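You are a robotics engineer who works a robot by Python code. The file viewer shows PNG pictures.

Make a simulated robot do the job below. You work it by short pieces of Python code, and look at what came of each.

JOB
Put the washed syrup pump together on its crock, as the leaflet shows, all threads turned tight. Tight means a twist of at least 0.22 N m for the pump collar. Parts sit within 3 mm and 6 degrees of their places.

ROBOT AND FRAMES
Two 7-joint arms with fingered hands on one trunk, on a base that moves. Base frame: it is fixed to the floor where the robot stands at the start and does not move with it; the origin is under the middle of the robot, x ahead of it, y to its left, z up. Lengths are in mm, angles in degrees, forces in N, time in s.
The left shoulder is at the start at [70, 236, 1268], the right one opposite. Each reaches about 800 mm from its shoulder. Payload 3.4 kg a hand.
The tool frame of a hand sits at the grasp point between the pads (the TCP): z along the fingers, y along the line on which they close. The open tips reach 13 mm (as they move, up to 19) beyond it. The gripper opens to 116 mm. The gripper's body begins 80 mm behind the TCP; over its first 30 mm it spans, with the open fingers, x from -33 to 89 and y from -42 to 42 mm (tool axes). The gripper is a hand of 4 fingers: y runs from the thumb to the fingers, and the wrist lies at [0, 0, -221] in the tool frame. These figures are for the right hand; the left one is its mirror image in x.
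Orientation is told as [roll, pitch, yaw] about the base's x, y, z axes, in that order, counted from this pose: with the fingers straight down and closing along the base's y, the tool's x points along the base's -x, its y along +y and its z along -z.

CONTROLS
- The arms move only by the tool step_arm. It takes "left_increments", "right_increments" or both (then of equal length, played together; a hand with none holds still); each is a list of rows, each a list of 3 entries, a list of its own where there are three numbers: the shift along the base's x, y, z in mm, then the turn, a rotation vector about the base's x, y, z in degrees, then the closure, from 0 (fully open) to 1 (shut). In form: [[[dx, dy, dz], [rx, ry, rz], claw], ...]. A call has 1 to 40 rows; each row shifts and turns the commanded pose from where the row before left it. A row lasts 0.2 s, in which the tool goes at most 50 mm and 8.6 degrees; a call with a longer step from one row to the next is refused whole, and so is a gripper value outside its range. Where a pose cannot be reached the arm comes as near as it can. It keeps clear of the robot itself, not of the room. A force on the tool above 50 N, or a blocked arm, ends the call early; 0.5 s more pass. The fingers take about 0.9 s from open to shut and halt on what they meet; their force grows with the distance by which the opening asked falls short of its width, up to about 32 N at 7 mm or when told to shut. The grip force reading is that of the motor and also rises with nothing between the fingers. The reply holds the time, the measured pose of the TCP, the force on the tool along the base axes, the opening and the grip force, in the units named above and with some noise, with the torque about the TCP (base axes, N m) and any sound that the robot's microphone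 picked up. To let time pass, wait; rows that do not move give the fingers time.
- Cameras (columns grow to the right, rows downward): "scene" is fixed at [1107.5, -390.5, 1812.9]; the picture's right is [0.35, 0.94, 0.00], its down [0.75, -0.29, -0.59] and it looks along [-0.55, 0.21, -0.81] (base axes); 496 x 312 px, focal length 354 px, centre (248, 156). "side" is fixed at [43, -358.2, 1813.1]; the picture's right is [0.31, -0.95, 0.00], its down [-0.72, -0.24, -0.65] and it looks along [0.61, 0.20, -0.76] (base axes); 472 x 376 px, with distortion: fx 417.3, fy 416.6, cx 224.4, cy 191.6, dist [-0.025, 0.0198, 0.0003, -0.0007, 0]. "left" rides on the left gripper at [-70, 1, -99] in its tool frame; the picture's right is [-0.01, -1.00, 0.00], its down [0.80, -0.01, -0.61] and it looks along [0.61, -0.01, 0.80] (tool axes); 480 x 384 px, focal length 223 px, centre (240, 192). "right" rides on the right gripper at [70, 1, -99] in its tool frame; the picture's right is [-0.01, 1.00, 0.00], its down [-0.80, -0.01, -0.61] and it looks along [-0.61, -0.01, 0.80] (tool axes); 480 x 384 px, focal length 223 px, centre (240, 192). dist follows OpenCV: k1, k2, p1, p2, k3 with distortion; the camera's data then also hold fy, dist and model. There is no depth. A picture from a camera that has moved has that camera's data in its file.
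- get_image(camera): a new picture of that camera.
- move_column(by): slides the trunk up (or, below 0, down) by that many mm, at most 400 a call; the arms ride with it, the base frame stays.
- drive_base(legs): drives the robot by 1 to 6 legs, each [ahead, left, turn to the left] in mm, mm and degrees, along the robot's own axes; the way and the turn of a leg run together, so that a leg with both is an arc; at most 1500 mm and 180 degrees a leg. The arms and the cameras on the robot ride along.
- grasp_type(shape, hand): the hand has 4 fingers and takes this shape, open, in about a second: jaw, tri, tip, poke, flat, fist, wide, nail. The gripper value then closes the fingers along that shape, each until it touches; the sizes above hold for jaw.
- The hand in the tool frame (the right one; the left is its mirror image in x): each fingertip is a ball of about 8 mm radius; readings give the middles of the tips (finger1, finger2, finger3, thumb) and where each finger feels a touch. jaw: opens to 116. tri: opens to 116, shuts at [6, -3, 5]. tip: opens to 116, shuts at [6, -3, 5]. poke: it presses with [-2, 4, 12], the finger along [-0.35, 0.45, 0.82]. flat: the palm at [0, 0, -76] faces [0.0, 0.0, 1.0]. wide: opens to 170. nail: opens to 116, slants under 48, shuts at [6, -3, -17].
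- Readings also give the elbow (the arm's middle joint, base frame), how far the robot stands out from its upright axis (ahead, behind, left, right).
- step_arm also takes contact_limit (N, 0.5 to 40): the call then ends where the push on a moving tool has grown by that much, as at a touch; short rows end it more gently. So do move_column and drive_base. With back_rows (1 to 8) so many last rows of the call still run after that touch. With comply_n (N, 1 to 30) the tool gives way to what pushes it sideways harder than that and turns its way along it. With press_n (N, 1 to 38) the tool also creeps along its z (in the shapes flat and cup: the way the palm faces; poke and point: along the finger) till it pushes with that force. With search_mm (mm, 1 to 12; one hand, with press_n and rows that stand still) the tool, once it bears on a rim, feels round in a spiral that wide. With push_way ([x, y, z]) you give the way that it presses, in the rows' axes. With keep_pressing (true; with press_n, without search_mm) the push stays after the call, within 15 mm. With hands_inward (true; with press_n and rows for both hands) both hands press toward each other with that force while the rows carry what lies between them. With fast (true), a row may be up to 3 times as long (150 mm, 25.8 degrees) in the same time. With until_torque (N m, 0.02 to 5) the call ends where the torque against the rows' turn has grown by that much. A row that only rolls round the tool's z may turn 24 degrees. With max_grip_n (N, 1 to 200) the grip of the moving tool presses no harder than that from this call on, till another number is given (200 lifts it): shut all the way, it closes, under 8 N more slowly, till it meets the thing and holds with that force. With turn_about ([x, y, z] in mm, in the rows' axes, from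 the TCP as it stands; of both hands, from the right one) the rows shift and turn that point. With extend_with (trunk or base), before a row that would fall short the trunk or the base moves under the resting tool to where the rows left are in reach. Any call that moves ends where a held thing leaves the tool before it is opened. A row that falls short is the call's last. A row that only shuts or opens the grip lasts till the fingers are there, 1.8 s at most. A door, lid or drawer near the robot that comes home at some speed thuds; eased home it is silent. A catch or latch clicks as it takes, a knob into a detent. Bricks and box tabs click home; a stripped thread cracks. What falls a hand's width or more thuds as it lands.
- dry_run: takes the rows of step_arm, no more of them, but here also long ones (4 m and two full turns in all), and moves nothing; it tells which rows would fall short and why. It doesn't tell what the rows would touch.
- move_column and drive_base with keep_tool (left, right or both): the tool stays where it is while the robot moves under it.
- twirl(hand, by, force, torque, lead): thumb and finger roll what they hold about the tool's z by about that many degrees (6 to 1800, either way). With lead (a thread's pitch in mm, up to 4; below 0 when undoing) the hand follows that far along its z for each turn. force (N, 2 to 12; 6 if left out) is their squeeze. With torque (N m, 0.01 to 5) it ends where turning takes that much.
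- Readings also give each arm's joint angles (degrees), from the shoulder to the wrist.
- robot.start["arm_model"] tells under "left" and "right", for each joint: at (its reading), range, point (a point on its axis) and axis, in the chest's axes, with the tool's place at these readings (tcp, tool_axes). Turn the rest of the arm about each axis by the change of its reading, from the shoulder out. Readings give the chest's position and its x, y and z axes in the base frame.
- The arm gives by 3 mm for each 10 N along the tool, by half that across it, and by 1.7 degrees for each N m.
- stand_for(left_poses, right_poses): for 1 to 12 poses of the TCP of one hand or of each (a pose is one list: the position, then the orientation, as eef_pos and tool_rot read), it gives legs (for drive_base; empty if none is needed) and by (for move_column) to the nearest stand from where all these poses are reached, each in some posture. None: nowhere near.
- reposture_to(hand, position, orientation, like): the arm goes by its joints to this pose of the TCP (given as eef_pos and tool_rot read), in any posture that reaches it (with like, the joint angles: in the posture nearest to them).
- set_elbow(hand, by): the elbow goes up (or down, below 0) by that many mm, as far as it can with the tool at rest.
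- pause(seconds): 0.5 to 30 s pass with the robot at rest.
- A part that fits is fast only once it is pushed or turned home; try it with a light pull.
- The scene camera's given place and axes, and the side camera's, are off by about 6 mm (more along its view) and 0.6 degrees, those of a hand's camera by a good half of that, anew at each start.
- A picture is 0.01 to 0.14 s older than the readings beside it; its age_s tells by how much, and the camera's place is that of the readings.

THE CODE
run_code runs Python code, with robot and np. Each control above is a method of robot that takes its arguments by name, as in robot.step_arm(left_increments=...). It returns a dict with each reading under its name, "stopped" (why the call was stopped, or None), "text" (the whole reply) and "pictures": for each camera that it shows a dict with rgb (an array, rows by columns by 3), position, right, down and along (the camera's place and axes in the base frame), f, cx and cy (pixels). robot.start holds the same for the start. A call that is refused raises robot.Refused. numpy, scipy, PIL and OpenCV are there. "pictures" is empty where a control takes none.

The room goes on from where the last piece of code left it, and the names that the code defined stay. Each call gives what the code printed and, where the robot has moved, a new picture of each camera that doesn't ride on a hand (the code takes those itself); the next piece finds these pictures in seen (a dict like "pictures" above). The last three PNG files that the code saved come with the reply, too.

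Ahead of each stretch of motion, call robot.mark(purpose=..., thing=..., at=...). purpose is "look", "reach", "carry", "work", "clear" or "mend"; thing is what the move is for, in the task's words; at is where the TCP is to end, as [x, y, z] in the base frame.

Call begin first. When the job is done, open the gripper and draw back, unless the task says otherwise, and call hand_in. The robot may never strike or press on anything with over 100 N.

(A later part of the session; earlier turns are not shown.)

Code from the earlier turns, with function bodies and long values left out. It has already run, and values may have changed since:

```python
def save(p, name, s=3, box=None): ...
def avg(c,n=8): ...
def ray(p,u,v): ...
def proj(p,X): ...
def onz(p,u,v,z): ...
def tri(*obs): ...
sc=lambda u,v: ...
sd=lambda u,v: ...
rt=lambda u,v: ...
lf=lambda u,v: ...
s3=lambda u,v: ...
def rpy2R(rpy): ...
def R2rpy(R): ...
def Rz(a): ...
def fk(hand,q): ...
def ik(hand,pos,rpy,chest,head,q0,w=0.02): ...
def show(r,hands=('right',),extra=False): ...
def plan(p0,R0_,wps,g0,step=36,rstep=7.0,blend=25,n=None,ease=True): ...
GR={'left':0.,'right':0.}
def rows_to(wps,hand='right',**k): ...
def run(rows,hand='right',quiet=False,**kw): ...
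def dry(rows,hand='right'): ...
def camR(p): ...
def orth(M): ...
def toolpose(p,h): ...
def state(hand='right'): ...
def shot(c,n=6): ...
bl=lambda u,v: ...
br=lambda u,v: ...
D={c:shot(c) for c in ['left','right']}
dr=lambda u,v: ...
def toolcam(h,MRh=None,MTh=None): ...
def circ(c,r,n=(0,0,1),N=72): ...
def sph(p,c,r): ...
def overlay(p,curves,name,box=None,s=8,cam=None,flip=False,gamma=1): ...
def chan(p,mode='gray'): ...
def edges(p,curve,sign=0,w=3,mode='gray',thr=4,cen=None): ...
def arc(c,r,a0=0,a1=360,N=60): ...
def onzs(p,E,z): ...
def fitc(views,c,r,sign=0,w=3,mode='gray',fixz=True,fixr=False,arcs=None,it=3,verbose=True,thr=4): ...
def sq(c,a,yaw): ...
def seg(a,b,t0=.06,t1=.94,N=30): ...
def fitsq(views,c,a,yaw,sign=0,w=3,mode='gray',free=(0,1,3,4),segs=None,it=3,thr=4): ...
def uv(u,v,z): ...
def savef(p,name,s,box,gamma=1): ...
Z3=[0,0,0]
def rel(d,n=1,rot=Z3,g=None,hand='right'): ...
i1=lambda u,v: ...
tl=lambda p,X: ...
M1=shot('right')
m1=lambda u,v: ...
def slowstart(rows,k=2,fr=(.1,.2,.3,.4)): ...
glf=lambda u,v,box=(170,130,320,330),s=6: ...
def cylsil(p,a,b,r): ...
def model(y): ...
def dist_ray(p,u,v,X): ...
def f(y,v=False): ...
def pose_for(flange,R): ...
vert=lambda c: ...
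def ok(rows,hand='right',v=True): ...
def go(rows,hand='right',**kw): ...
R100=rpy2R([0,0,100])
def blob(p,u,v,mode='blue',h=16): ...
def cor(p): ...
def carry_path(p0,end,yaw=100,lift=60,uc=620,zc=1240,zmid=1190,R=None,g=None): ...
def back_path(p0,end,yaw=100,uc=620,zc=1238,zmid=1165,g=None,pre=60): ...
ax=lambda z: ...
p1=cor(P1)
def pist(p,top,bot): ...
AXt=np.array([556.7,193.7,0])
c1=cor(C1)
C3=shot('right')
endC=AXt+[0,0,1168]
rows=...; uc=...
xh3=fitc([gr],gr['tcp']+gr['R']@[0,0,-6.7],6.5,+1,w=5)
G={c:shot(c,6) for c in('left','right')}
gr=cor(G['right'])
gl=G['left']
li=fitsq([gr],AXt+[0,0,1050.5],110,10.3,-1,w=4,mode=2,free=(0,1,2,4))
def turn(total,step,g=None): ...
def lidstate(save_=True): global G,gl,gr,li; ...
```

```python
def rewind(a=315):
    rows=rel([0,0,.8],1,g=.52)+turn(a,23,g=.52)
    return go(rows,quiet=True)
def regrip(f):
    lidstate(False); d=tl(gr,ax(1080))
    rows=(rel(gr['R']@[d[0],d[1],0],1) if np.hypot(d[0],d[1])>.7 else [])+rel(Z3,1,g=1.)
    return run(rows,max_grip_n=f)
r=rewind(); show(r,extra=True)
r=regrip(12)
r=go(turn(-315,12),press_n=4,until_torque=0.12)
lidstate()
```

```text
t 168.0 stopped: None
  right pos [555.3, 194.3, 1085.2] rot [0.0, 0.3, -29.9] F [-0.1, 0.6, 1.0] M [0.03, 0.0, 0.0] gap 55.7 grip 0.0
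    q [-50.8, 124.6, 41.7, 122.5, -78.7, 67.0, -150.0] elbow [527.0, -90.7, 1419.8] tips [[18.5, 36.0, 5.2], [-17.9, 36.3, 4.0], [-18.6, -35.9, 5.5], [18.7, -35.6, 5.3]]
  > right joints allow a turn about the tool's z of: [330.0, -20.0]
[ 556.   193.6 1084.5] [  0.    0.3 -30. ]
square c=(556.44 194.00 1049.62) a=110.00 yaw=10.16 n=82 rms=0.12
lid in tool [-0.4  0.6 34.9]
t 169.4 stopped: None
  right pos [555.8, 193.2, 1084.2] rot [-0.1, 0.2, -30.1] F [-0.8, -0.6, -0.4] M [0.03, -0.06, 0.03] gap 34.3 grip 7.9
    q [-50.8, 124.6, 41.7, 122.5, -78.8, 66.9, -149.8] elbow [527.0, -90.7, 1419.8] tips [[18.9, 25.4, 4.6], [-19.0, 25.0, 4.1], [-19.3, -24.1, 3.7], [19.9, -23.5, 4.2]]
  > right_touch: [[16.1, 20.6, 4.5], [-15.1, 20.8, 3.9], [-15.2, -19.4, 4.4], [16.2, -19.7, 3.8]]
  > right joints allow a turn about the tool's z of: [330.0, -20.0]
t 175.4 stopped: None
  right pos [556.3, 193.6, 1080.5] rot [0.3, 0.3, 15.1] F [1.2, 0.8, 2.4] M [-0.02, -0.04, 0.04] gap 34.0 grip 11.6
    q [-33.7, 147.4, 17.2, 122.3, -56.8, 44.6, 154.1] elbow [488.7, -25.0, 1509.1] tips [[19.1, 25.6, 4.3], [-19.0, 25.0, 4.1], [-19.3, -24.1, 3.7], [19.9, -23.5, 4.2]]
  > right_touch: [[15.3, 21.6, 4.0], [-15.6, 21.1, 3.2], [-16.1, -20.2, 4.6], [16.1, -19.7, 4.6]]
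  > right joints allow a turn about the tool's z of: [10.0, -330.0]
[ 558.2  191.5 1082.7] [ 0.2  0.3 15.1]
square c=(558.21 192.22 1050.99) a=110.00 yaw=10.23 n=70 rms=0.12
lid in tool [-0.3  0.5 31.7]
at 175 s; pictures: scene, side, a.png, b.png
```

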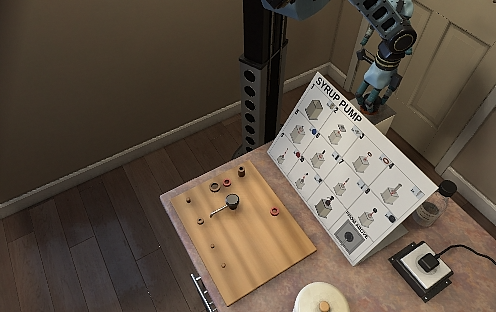

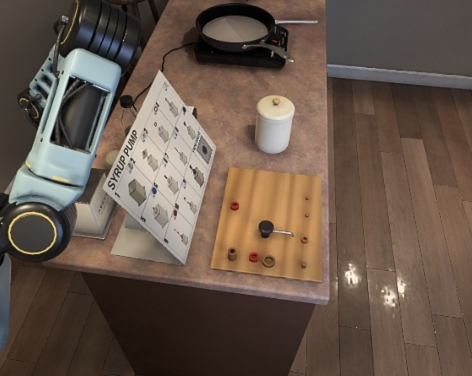

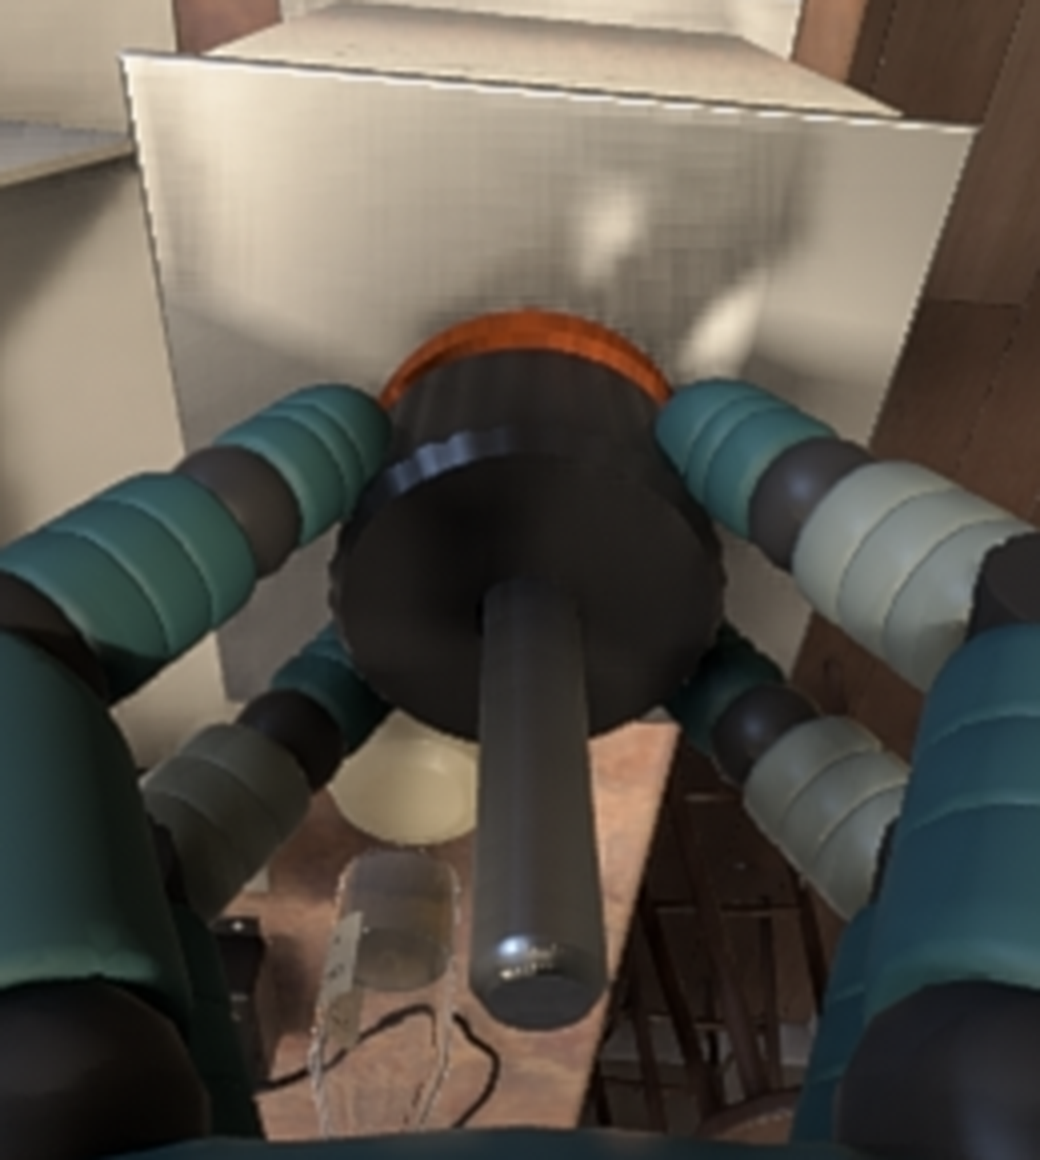

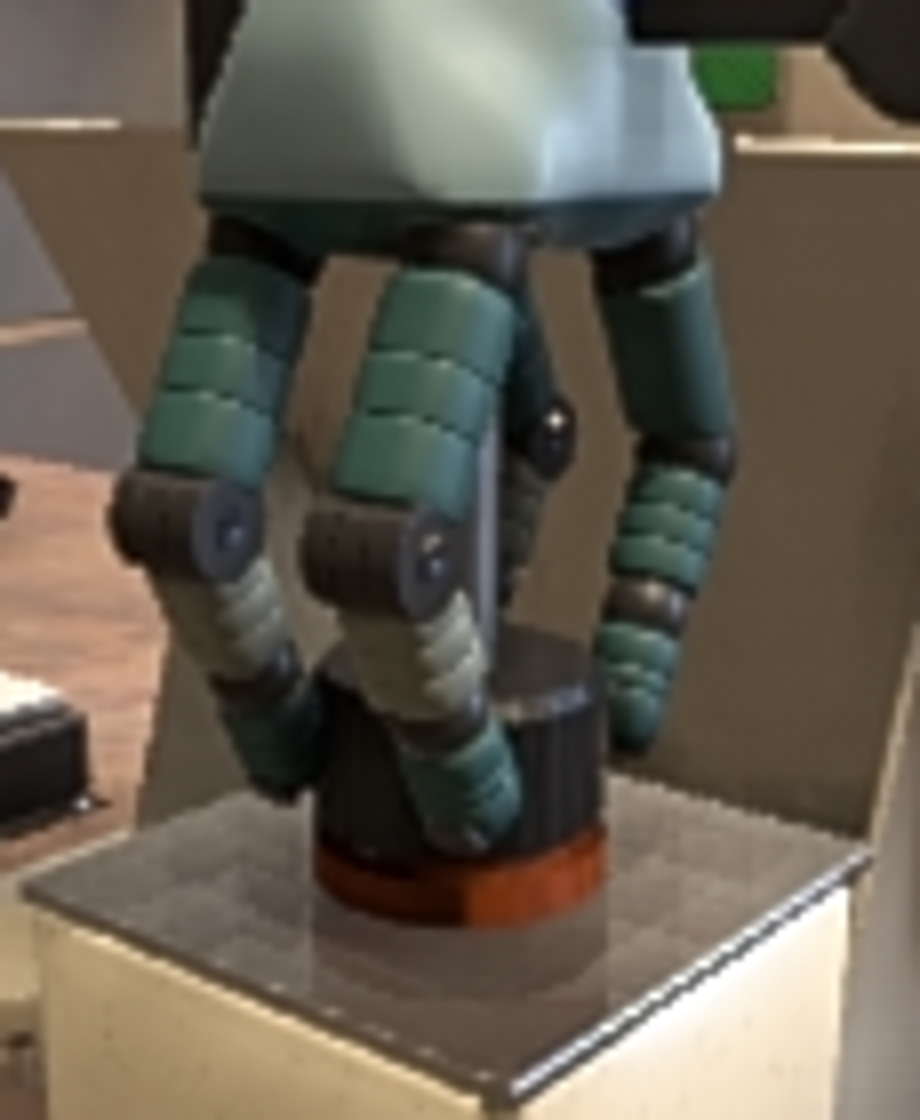

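```python
r=rewind()
r=regrip(12)
r=go(turn(-312,8),press_n=3,until_torque=0.12)
lidstate()
```

```text
[ 555.3  193.1 1081.1] [  0.2   0.2 -30. ]
square c=(556.20 193.49 1050.48) a=110.00 yaw=10.01 n=89 rms=0.12
lid in tool [-0.7  0.7 30.6]
t 181.4 stopped: None
  right pos [556.3, 193.9, 1081.1] rot [0.2, 0.3, -30.0] F [-0.7, -0.6, -0.1] M [-0.02, -0.03, 0.0] gap 35.4 grip 7.8
    q [-51.6, 124.3, 42.0, 122.4, -79.6, 66.7, -149.7] elbow [529.8, -89.2, 1419.4] tips [[19.5, 25.5, 4.0], [-19.3, 24.8, 3.7], [-18.7, -23.7, 4.3], [18.7, -25.7, 4.8]]
  > right_touch: [[16.0, 21.0, 3.3], [-15.5, 19.9, 3.7], [-15.5, -19.1, 3.6], [16.1, -18.9, 3.6]]
  > right joints allow a turn about the tool's z of: [330.0, -20.0]
t 189.8 stopped: None
  right pos [557.7, 195.7, 1078.6] rot [0.1, 0.0, 17.9] F [-0.2, 0.1, 2.0] M [0.03, 0.04, 0.06] gap 35.3 grip 12.3
    q [-34.4, 147.7, 17.3, 122.1, -57.6, 44.1, 152.0] elbow [492.9, -24.1, 1508.7] tips [[19.6, 25.3, 3.8], [-18.8, 24.2, 4.3], [-18.7, -23.7, 4.3], [19.6, -23.8, 3.3]]
  > right_touch: [[16.5, 21.5, 4.1], [-16.6, 19.2, 4.2], [-16.4, -19.9, 4.4], [15.6, -19.8, 3.8]]
  > right joints allow a turn about the tool's z of: [20.0, -330.0]
[ 557.1  194.4 1079.6] [-0. -0. 18.]
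square c=(556.55 194.61 1051.49) a=110.00 yaw=9.88 n=73 rms=0.14
lid in tool [ 0.5  0.4 28.2]
at 190 s; pictures: scene, side, a.png, b.png
```

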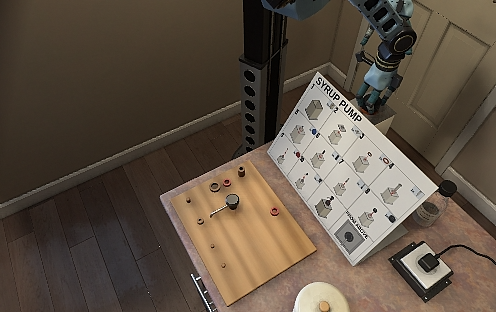

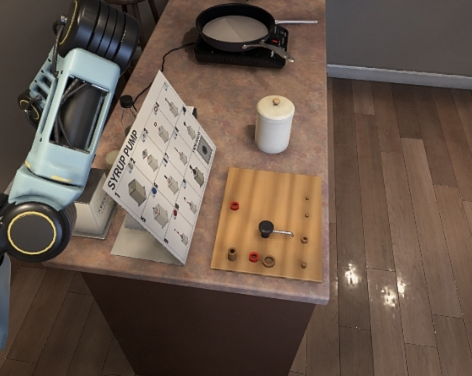

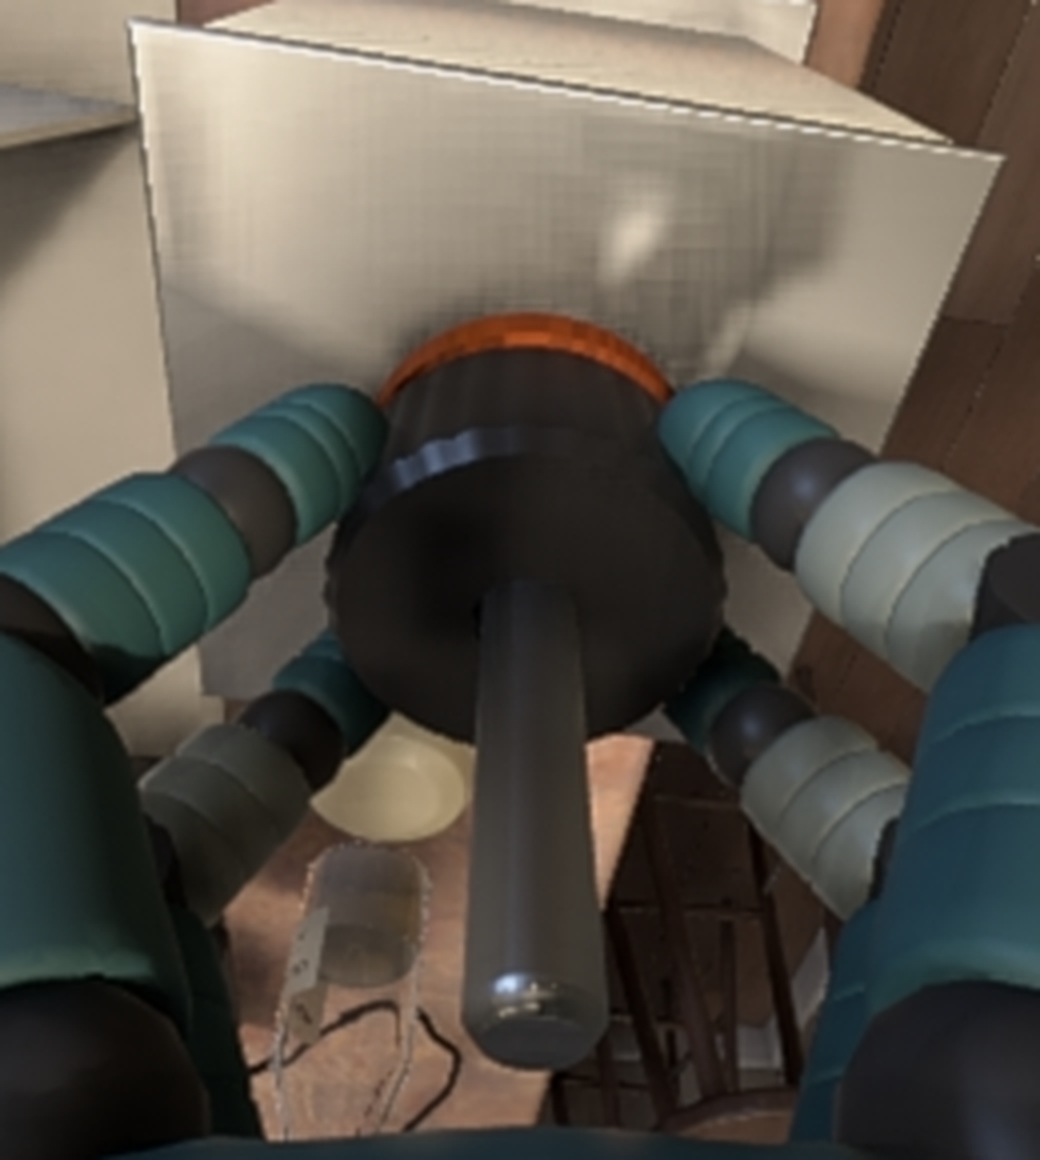

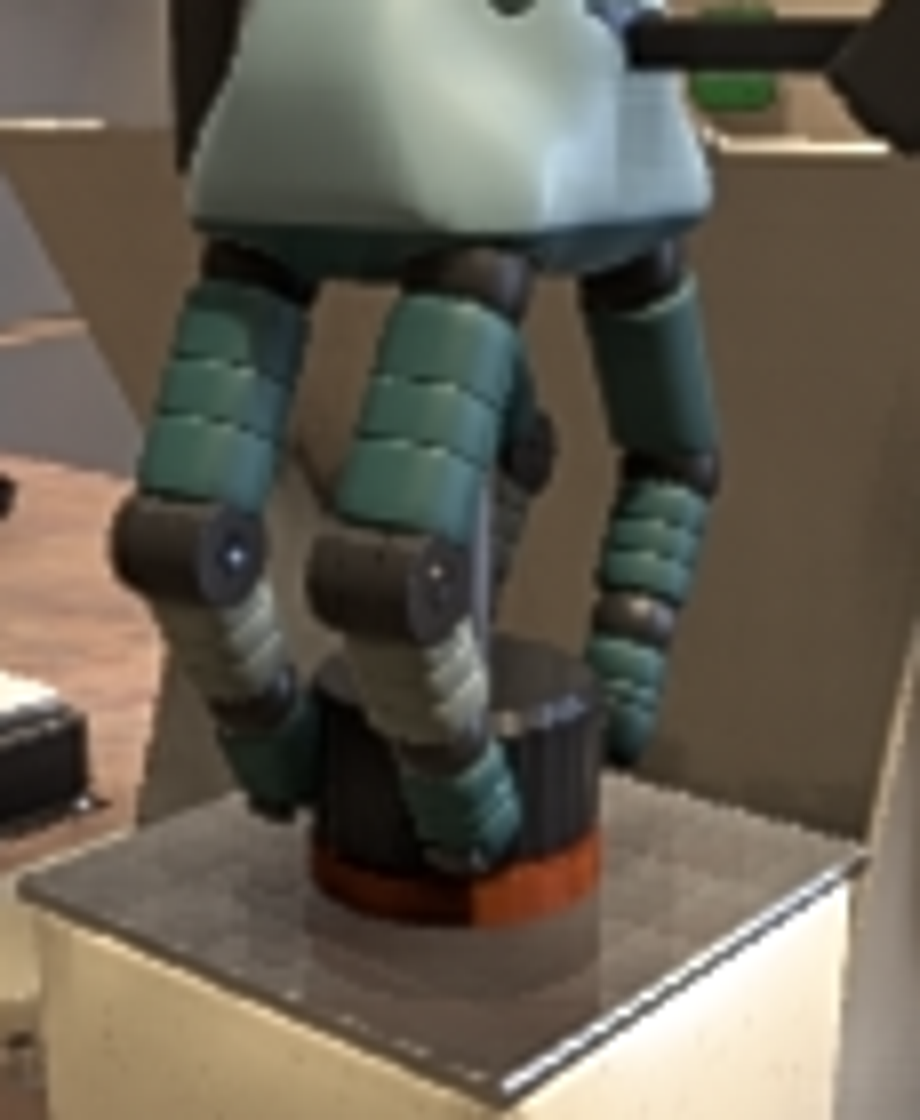

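```python
r=go(rel([0,0,1.5],1,g=.52)+turn(250,23,g=.52),quiet=True)
r=regrip(15)
r=go(turn(-240,6),press_n=3,until_torque=0.14)
lidstate()
```

```text
[ 558.2  193.  1078.2] [  0.    0.1 -91.9]
square c=(556.32 193.52 1050.12) a=110.00 yaw=10.36 n=82 rms=0.11
lid in tool [ 0.5 -1.9 28.1]
t 194.4 stopped: None
  right pos [556.0, 195.1, 1078.8] rot [0.0, 0.1, -92.0] F [1.2, 0.2, 1.0] M [0.03, 0.02, 0.01] gap 35.1 grip 10.1
    q [-50.1, 126.1, 39.5, 122.5, -78.9, 64.7, -87.4] elbow [526.2, -84.7, 1425.9] tips [[19.1, 26.2, 4.1], [-18.7, 24.8, 5.0], [-19.6, -24.7, 4.9], [19.2, -25.0, 3.4]]
  > right_touch: [[15.2, 19.5, 4.2], [-16.3, 20.3, 4.6], [-14.9, -21.0, 5.9], [15.7, -19.6, 4.0]]
  > right joints allow a turn about the tool's z of: [270.0, -80.0]
t 200.5 stopped: stopped in row 28 (right hand): the torque grew by the amount asked; the commanded pose is now the measured one
  right pos [555.5, 195.8, 1077.5] rot [0.3, -0.2, 111.7] F [-0.6, 1.0, 0.7] M [0.03, -0.01, -0.19] gap 35.5 grip 14.7
    q [-39.1, 138.8, 24.4, 122.1, -67.2, 51.8, 64.0] elbow [511.0, -49.2, 1480.3] tips [[18.4, 24.5, 4.2], [-19.3, 23.8, 3.6], [-18.9, -24.0, 3.7], [20.2, -24.0, 1.5]]
  > right_touch: [[15.9, 20.0, 3.6], [-15.3, 19.6, 3.1], [-16.5, -20.4, 3.8], [16.7, -19.8, 4.3]]
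  > right joints allow a turn about the tool's z of: [110.0, -240.0]
  > stopped in row 28 (right hand): the torque grew by the amount asked; the commanded pose is now the measured one
[ 556.8  194.3 1077.5] [  0.2  -0.  111.5]
square c=(556.67 194.20 1050.64) a=110.00 yaw=10.54 n=77 rms=0.17
lid in tool [ 0.1  0.  26.9]
at 203 s; pictures: scene, side, a.png, b.png
```

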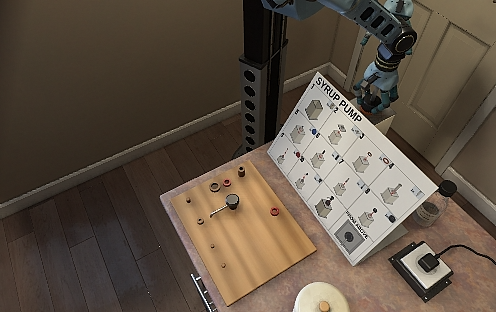

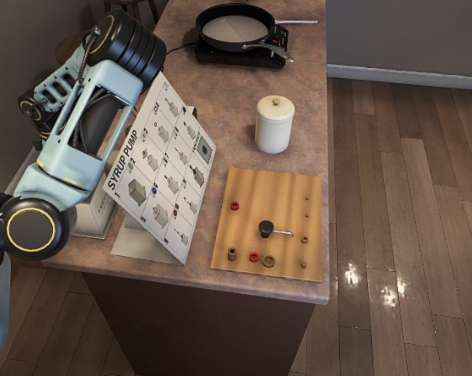

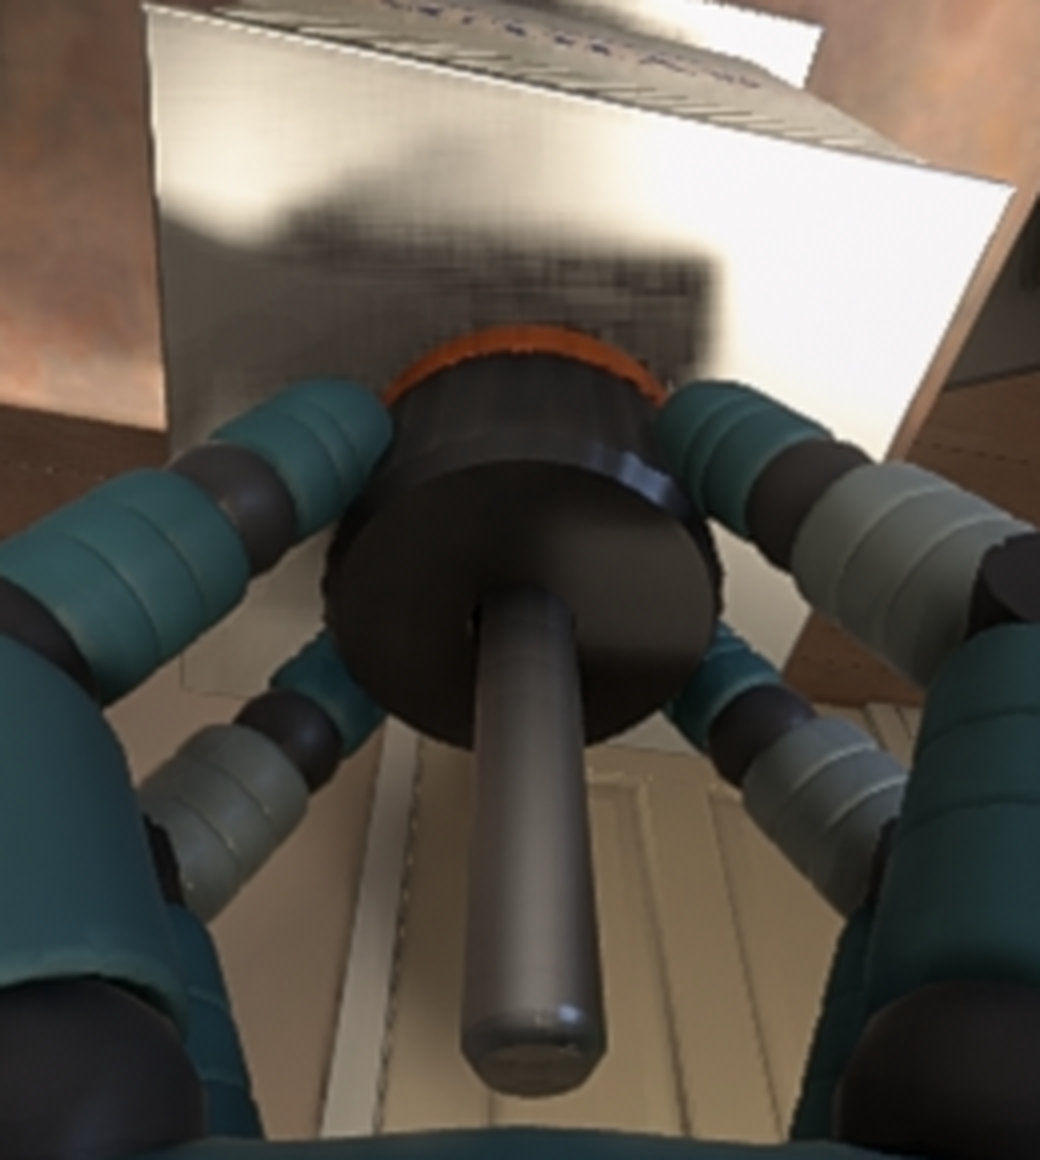

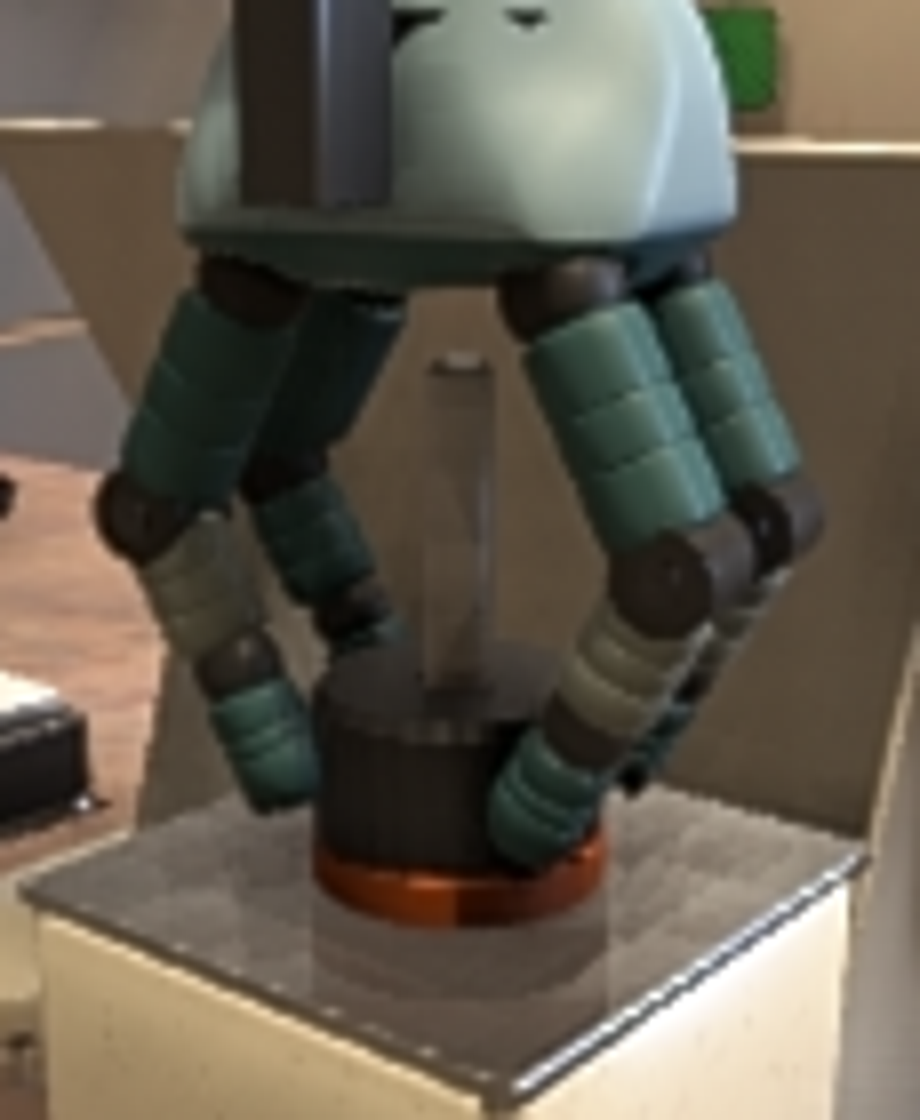

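```python
for i in range(10):
    r=run(turn(-3,1.5)+rel(Z3,2),quiet=True)
    mz=r['right_moment'][2]
    print(i,r['right_tool_rot'],r['right_moment'],r['right_contact_force'],r['right_grasp_force'],r['stopped'],[l for l in r['text'].split('\n') if 'mean' in l or 'sound' in l or 'crack' in l])
    if mz>=0.29 or r['stopped']: break
lidstate()
```

```text
0 [0.3, 0.1, 109.1] [-0.01, -0.04, 0.06] [-0.7, 0.5, 1.4] 15.0 None ['left_mean force: [-0.07, 0.1, -0.03]', 'right_mean force: [-0.22, 0.17, 0.92]']
1 [0.4, 0.1, 106.3] [-0.02, -0.04, 0.31] [1.2, 2.1, 3.0] 15.0 None ['left_mean force: [-0.05, -0.11, -0.04]', 'right_mean force: [1.01, 0.85, 2.35]']
[ 555.7  194.2 1075.7] [  0.3   0.2 106.4]
square c=(555.48 194.18 1048.95) a=110.00 yaw=9.78 n=76 rms=0.16
lid in tool [-0.1  0.  26.7]
at 207 s; pictures: scene, side, a.png, b.png
```

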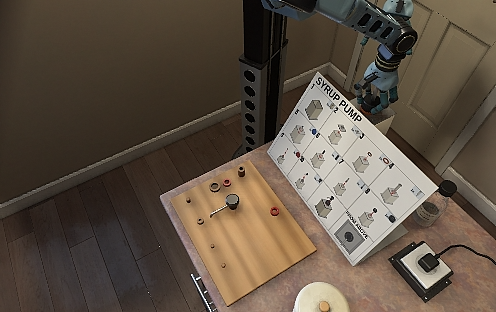

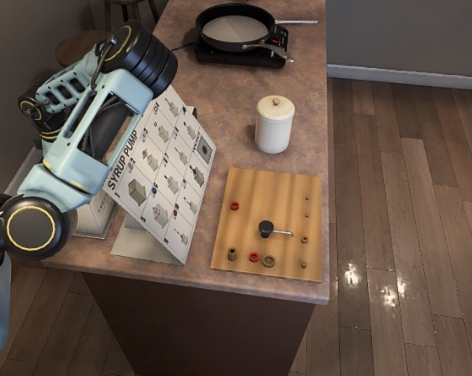

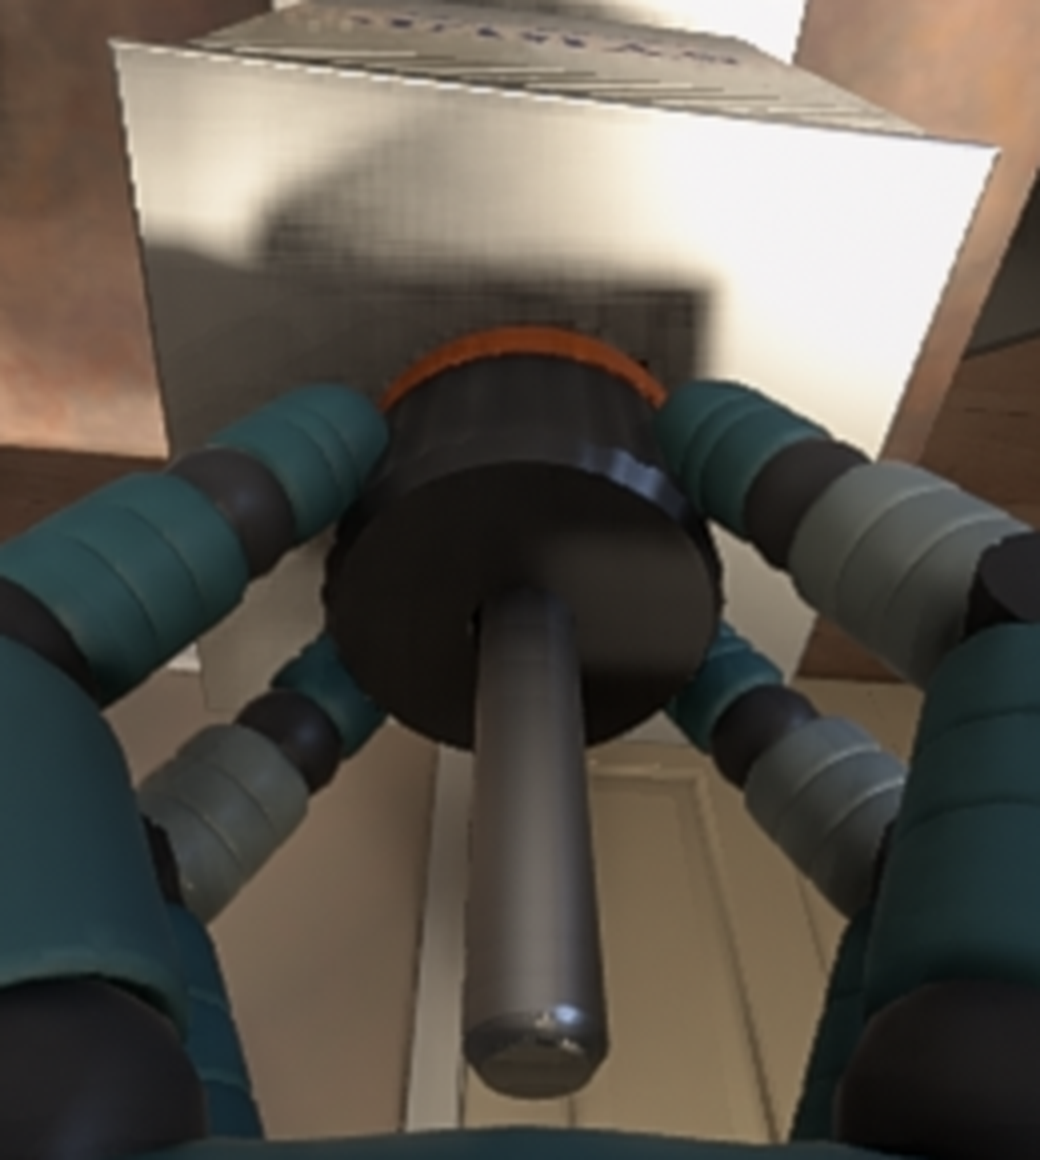

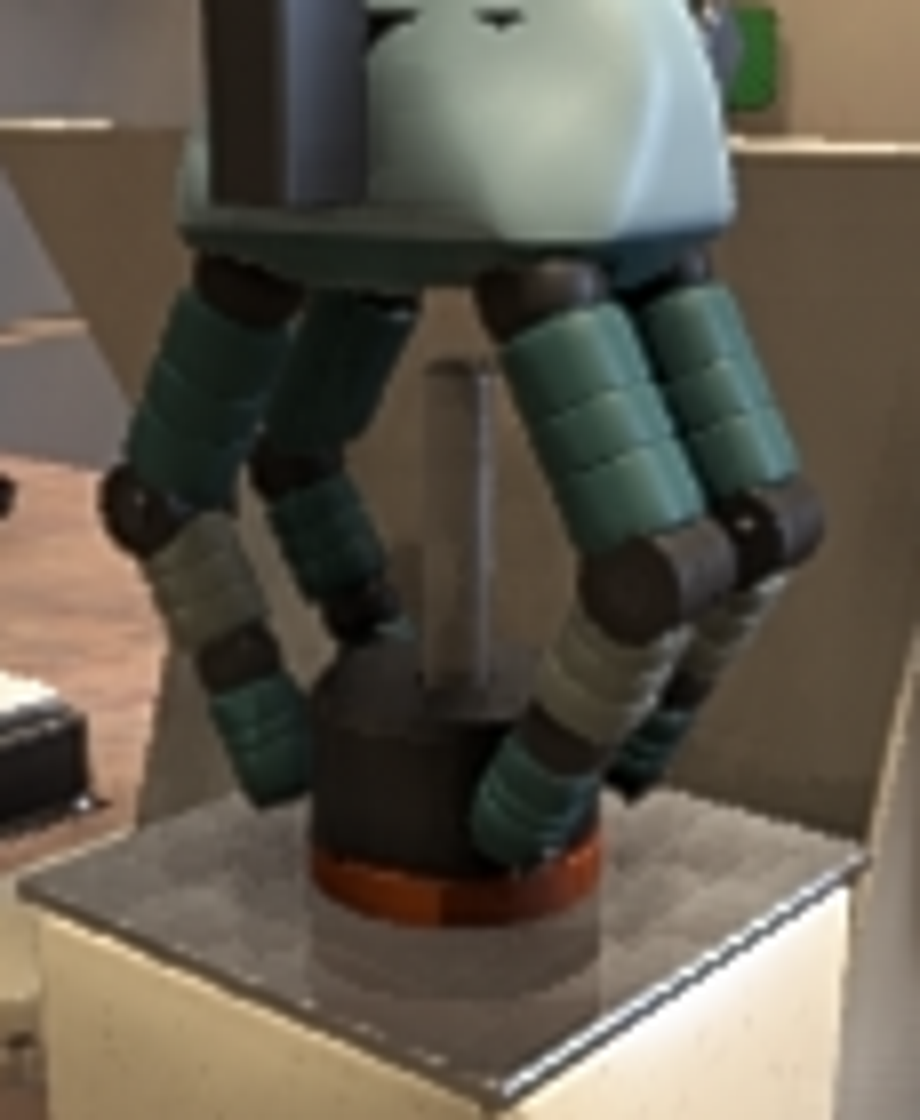

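```python
r=robot.pause(seconds=1.0); show(r)
print([l for l in r['text'].split('\n') if 'mean' in l])
for nm,views,c in (('near',[cor(M1),p1,c1],[567,-258,930.3]),('far',[cor(M1),c1,cor(D['right'])],[704.3,-167.3,930.5])):
    for v in views[:2]:
        try: x=fitc([v],c,11,-1,mode='red',w=3)
        except Exception as e: print(e)
x=fitc([cor(M1)],[567,-258,931],6.5,+1,mode='red',w=3)
cf=np.array([705.0,-167,931.5])
overlay(c1,[circ(cf,11),circ(cf,6.5),circ([*cf[:2],922],11)],'a.png')
```

```text
t 207.6 stopped: None
  right pos [555.9, 196.1, 1077.4] rot [0.4, 0.1, 106.3] F [1.1, 1.6, 1.5] M [0.0, 0.02, 0.28] gap 35.9 grip 14.7
  > right_touch: [[14.6, 20.0, 3.9], [-15.8, 19.2, 4.0], [-14.6, -19.3, 4.5], [16.0, -19.4, 4.6]]
['left_mean force: [-0.04, 0.03, -0.04]', 'right_mean force: [1.07, 0.85, 2.13]']
circle c=(570.00 -259.42 930.30) r=12.07  n=[72] rms=0.01px
circle c=(566.89 -258.60 930.30) r=12.46  n=[54] rms=0.31px
circle c=(706.70 -166.24 930.50) r=12.05  n=[72] rms=0.13px
circle c=(705.11 -165.08 930.50) r=11.95  n=[70] rms=0.09px
circle c=(569.78 -259.37 931.00) r=6.59  n=[72] rms=0.11px
a.png box (65, 112, 129, 171) s 16
at 208 s; pictures: scene, side, a.png
```

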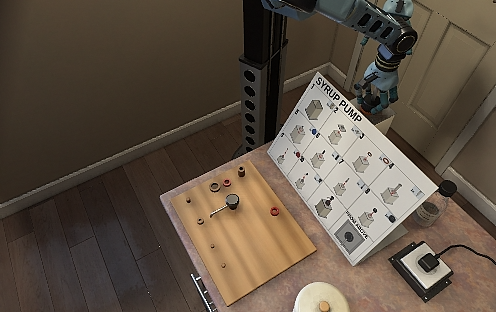

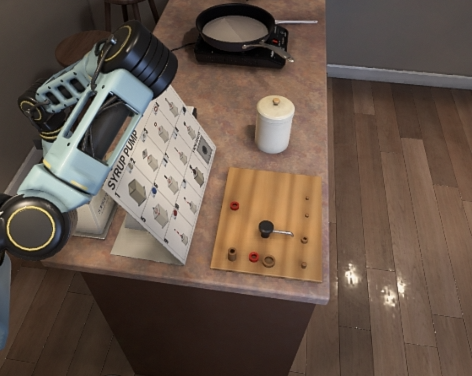

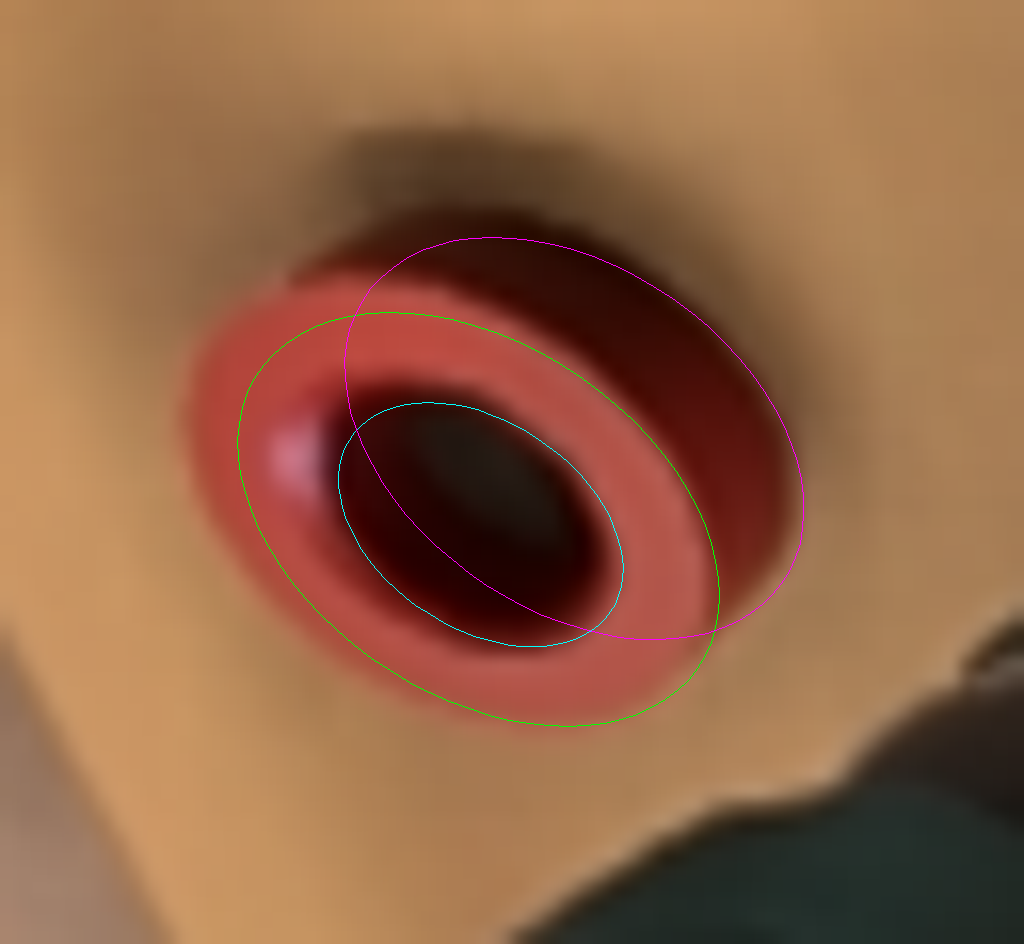

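```python
robot.mark(purpose='clear',thing='pump collar',at=[556,195,1190])
r=robot.grasp_type(shape='tip',hand='right'); GR['right']=0.
rf=np.array([705.6,-166,932.]); endR=rf-R100@[18.5,0,0]+[0,0,43]
robot.mark(purpose='reach',thing='red ring',at=[round(endR[0]),round(endR[1]),937])
p0=state()[0]
for uc in (630,660,690):
    w=[([p0[0],p0[1],1200],[0,0,103]),(uv((583+uc)/2,20,1236),[0,0,100],.2),(uv(uc,-85,1236),None,.45),(uv((666+uc)/2,-225,1120),None,.66),(endR+[0,0,45],None,.7),(endR,)]
    rows=rows_to(w,step=38,blend=35)
    if ok(rows+rel([0,0,-40],1)): break
r=go(rows)
R1=shot('right'); r1=cor(R1); print(R1['tcp'],R2rpy(R1['R']))
x=fitc([r1],rf,12,-1,mode='red',w=5); print(tl(r1,x))
overlay(r1,[circ(x[:3],x[3]),circ(x[:3],6.6),circ([*x[:2],922],x[3])],'a.png')
L1=shot('left',8); savef(L1,'b.png',10,(195,140,290,250))
```

```text
t 213.0 stopped: None
  right pos [699.8, -146.5, 976.5] rot [-0.1, -0.3, 100.0] F [0.3, -0.4, 0.5] M [0.03, 0.01, -0.01] gap 33.6 grip 0.0
    q [-37.1, 69.4, 31.0, 86.9, -105.9, 81.4, 10.9] elbow [410.1, -226.2, 1249.4] tips [[19.2, 24.6, 4.3], [-19.0, 24.3, 4.9], [-18.9, -25.0, 5.7], [18.9, -24.6, 4.7]]
  > right joints allow a turn about the tool's z of: [190.0, -180.0]
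[ 701.3 -146.4  976.2] [ -0.1  -0.2 100.1]
circle c=(705.76 -166.22 932.00) r=11.96  n=[72] rms=0.12px
[20.5 -0.8 44.1]
a.png box (206, 82, 271, 151) s 16
at 213 s; pictures: scene, side, a.png, b.png
```

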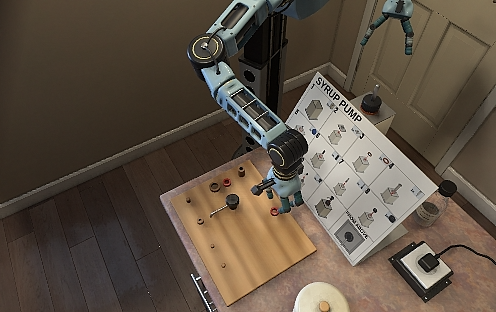

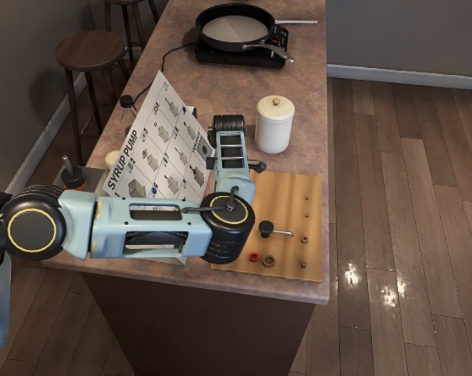

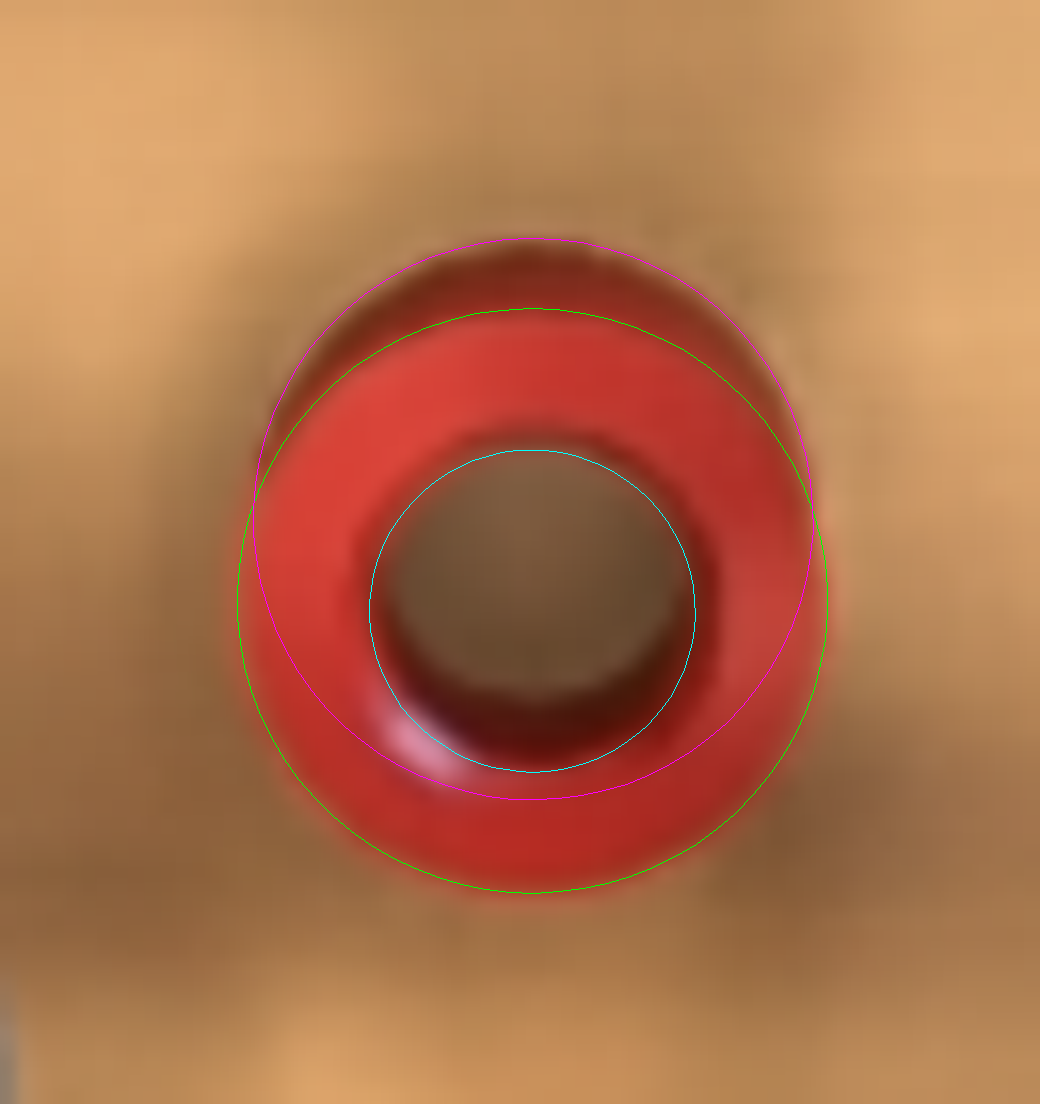

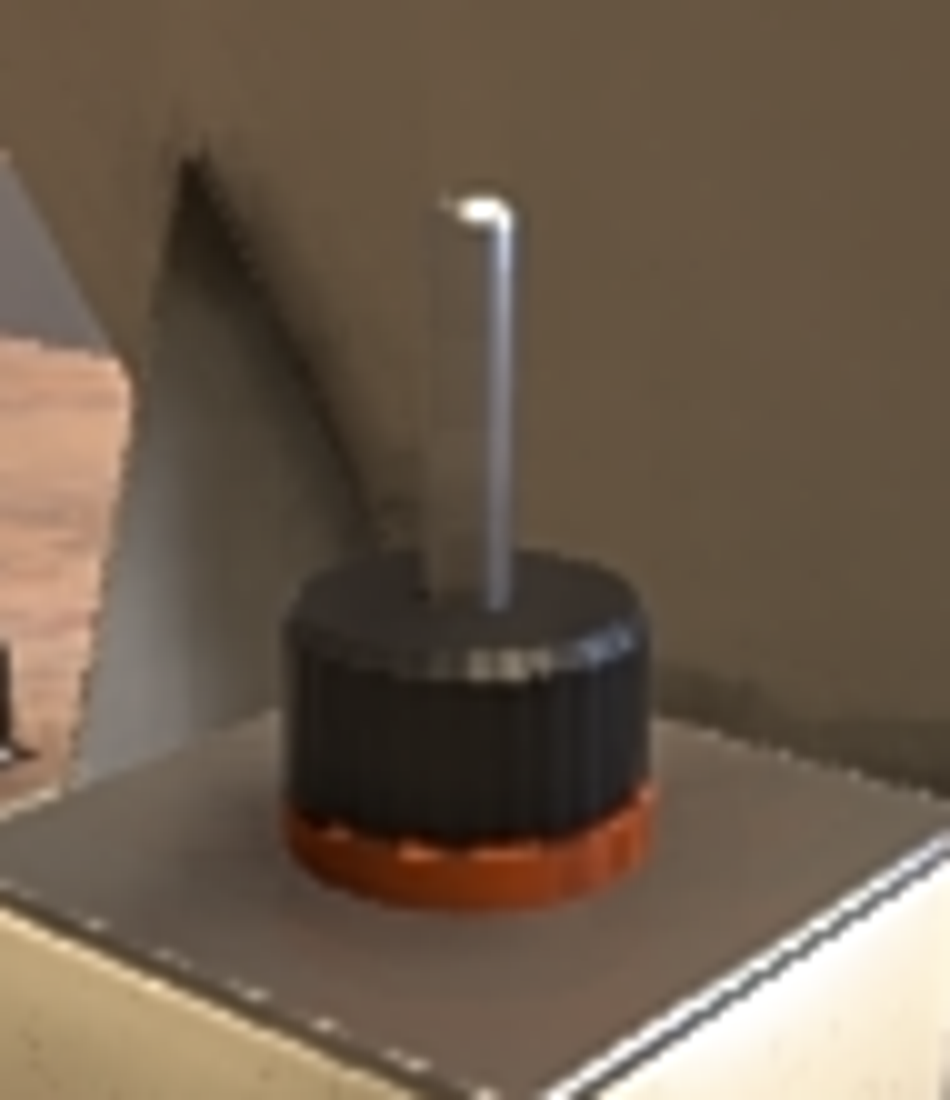

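```python
def down_to_ring(x,yaw=100):
    R=rpy2R([0,0,yaw]); t=np.array([x[0],x[1],943])-R@[18.3,0,0]
    run(rows_to([(t,[0,0,yaw],.72)],step=22),quiet=True)
    return run(rel([0,0,-12],6)+rel([0,0,0.3],1),contact_limit=2.5,back_rows=1)
def ringfit(p,z=4.5,xy=(18.3,0),**k):
    x=fitc([p],p['tcp']+p['R']@[xy[0],xy[1],z],12,-1,mode='red',w=5,fixz=False,fixr=True,**k); d=tl(p,x); print('ring in tool',d); return x,d
r=down_to_ring(x)
R2=shot('right'); r2=cor(R2); print(R2['tcp'],R2rpy(R2['R']))
x,d=ringfit(r2)
overlay(r2,[circ(x[:3],12),circ(x[:3],6.6),circ(x[:3]-[0,0,10],12)],'a.png',(180,105,300,195),9)
```

```text
t 216.1 stopped: None
  right pos [701.6, -148.2, 936.5] rot [0.1, 0.2, 100.2] F [-0.4, -0.3, 0.8] M [0.0, -0.03, 0.0] gap 31.9 grip 0.1
    q [-33.6, 72.7, 18.9, 82.3, -103.0, 72.8, 11.0] elbow [420.1, -223.7, 1255.9] tips [[19.1, 23.8, 5.2], [-18.2, 24.6, 4.8], [-19.1, -25.7, 4.6], [19.5, -24.3, 5.5]]
  > right_touch: [-, -, [-16.0, -27.2, 14.0], [14.1, -27.0, 14.0]]
  > right joints allow a turn about the tool's z of: [190.0, -180.0]
  > a touch in row 6; it went on from row 7
[ 701.6 -148.9  935. ] [  0.1   0.3 100. ]
circle c=(705.34 -167.31 930.93) r=12.00  n=[71] rms=0.13px
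ring in tool [18.8 -0.4  4.1]
a.png box (180, 105, 300, 195) s 9
at 216 s; pictures: scene, side, a.png
```

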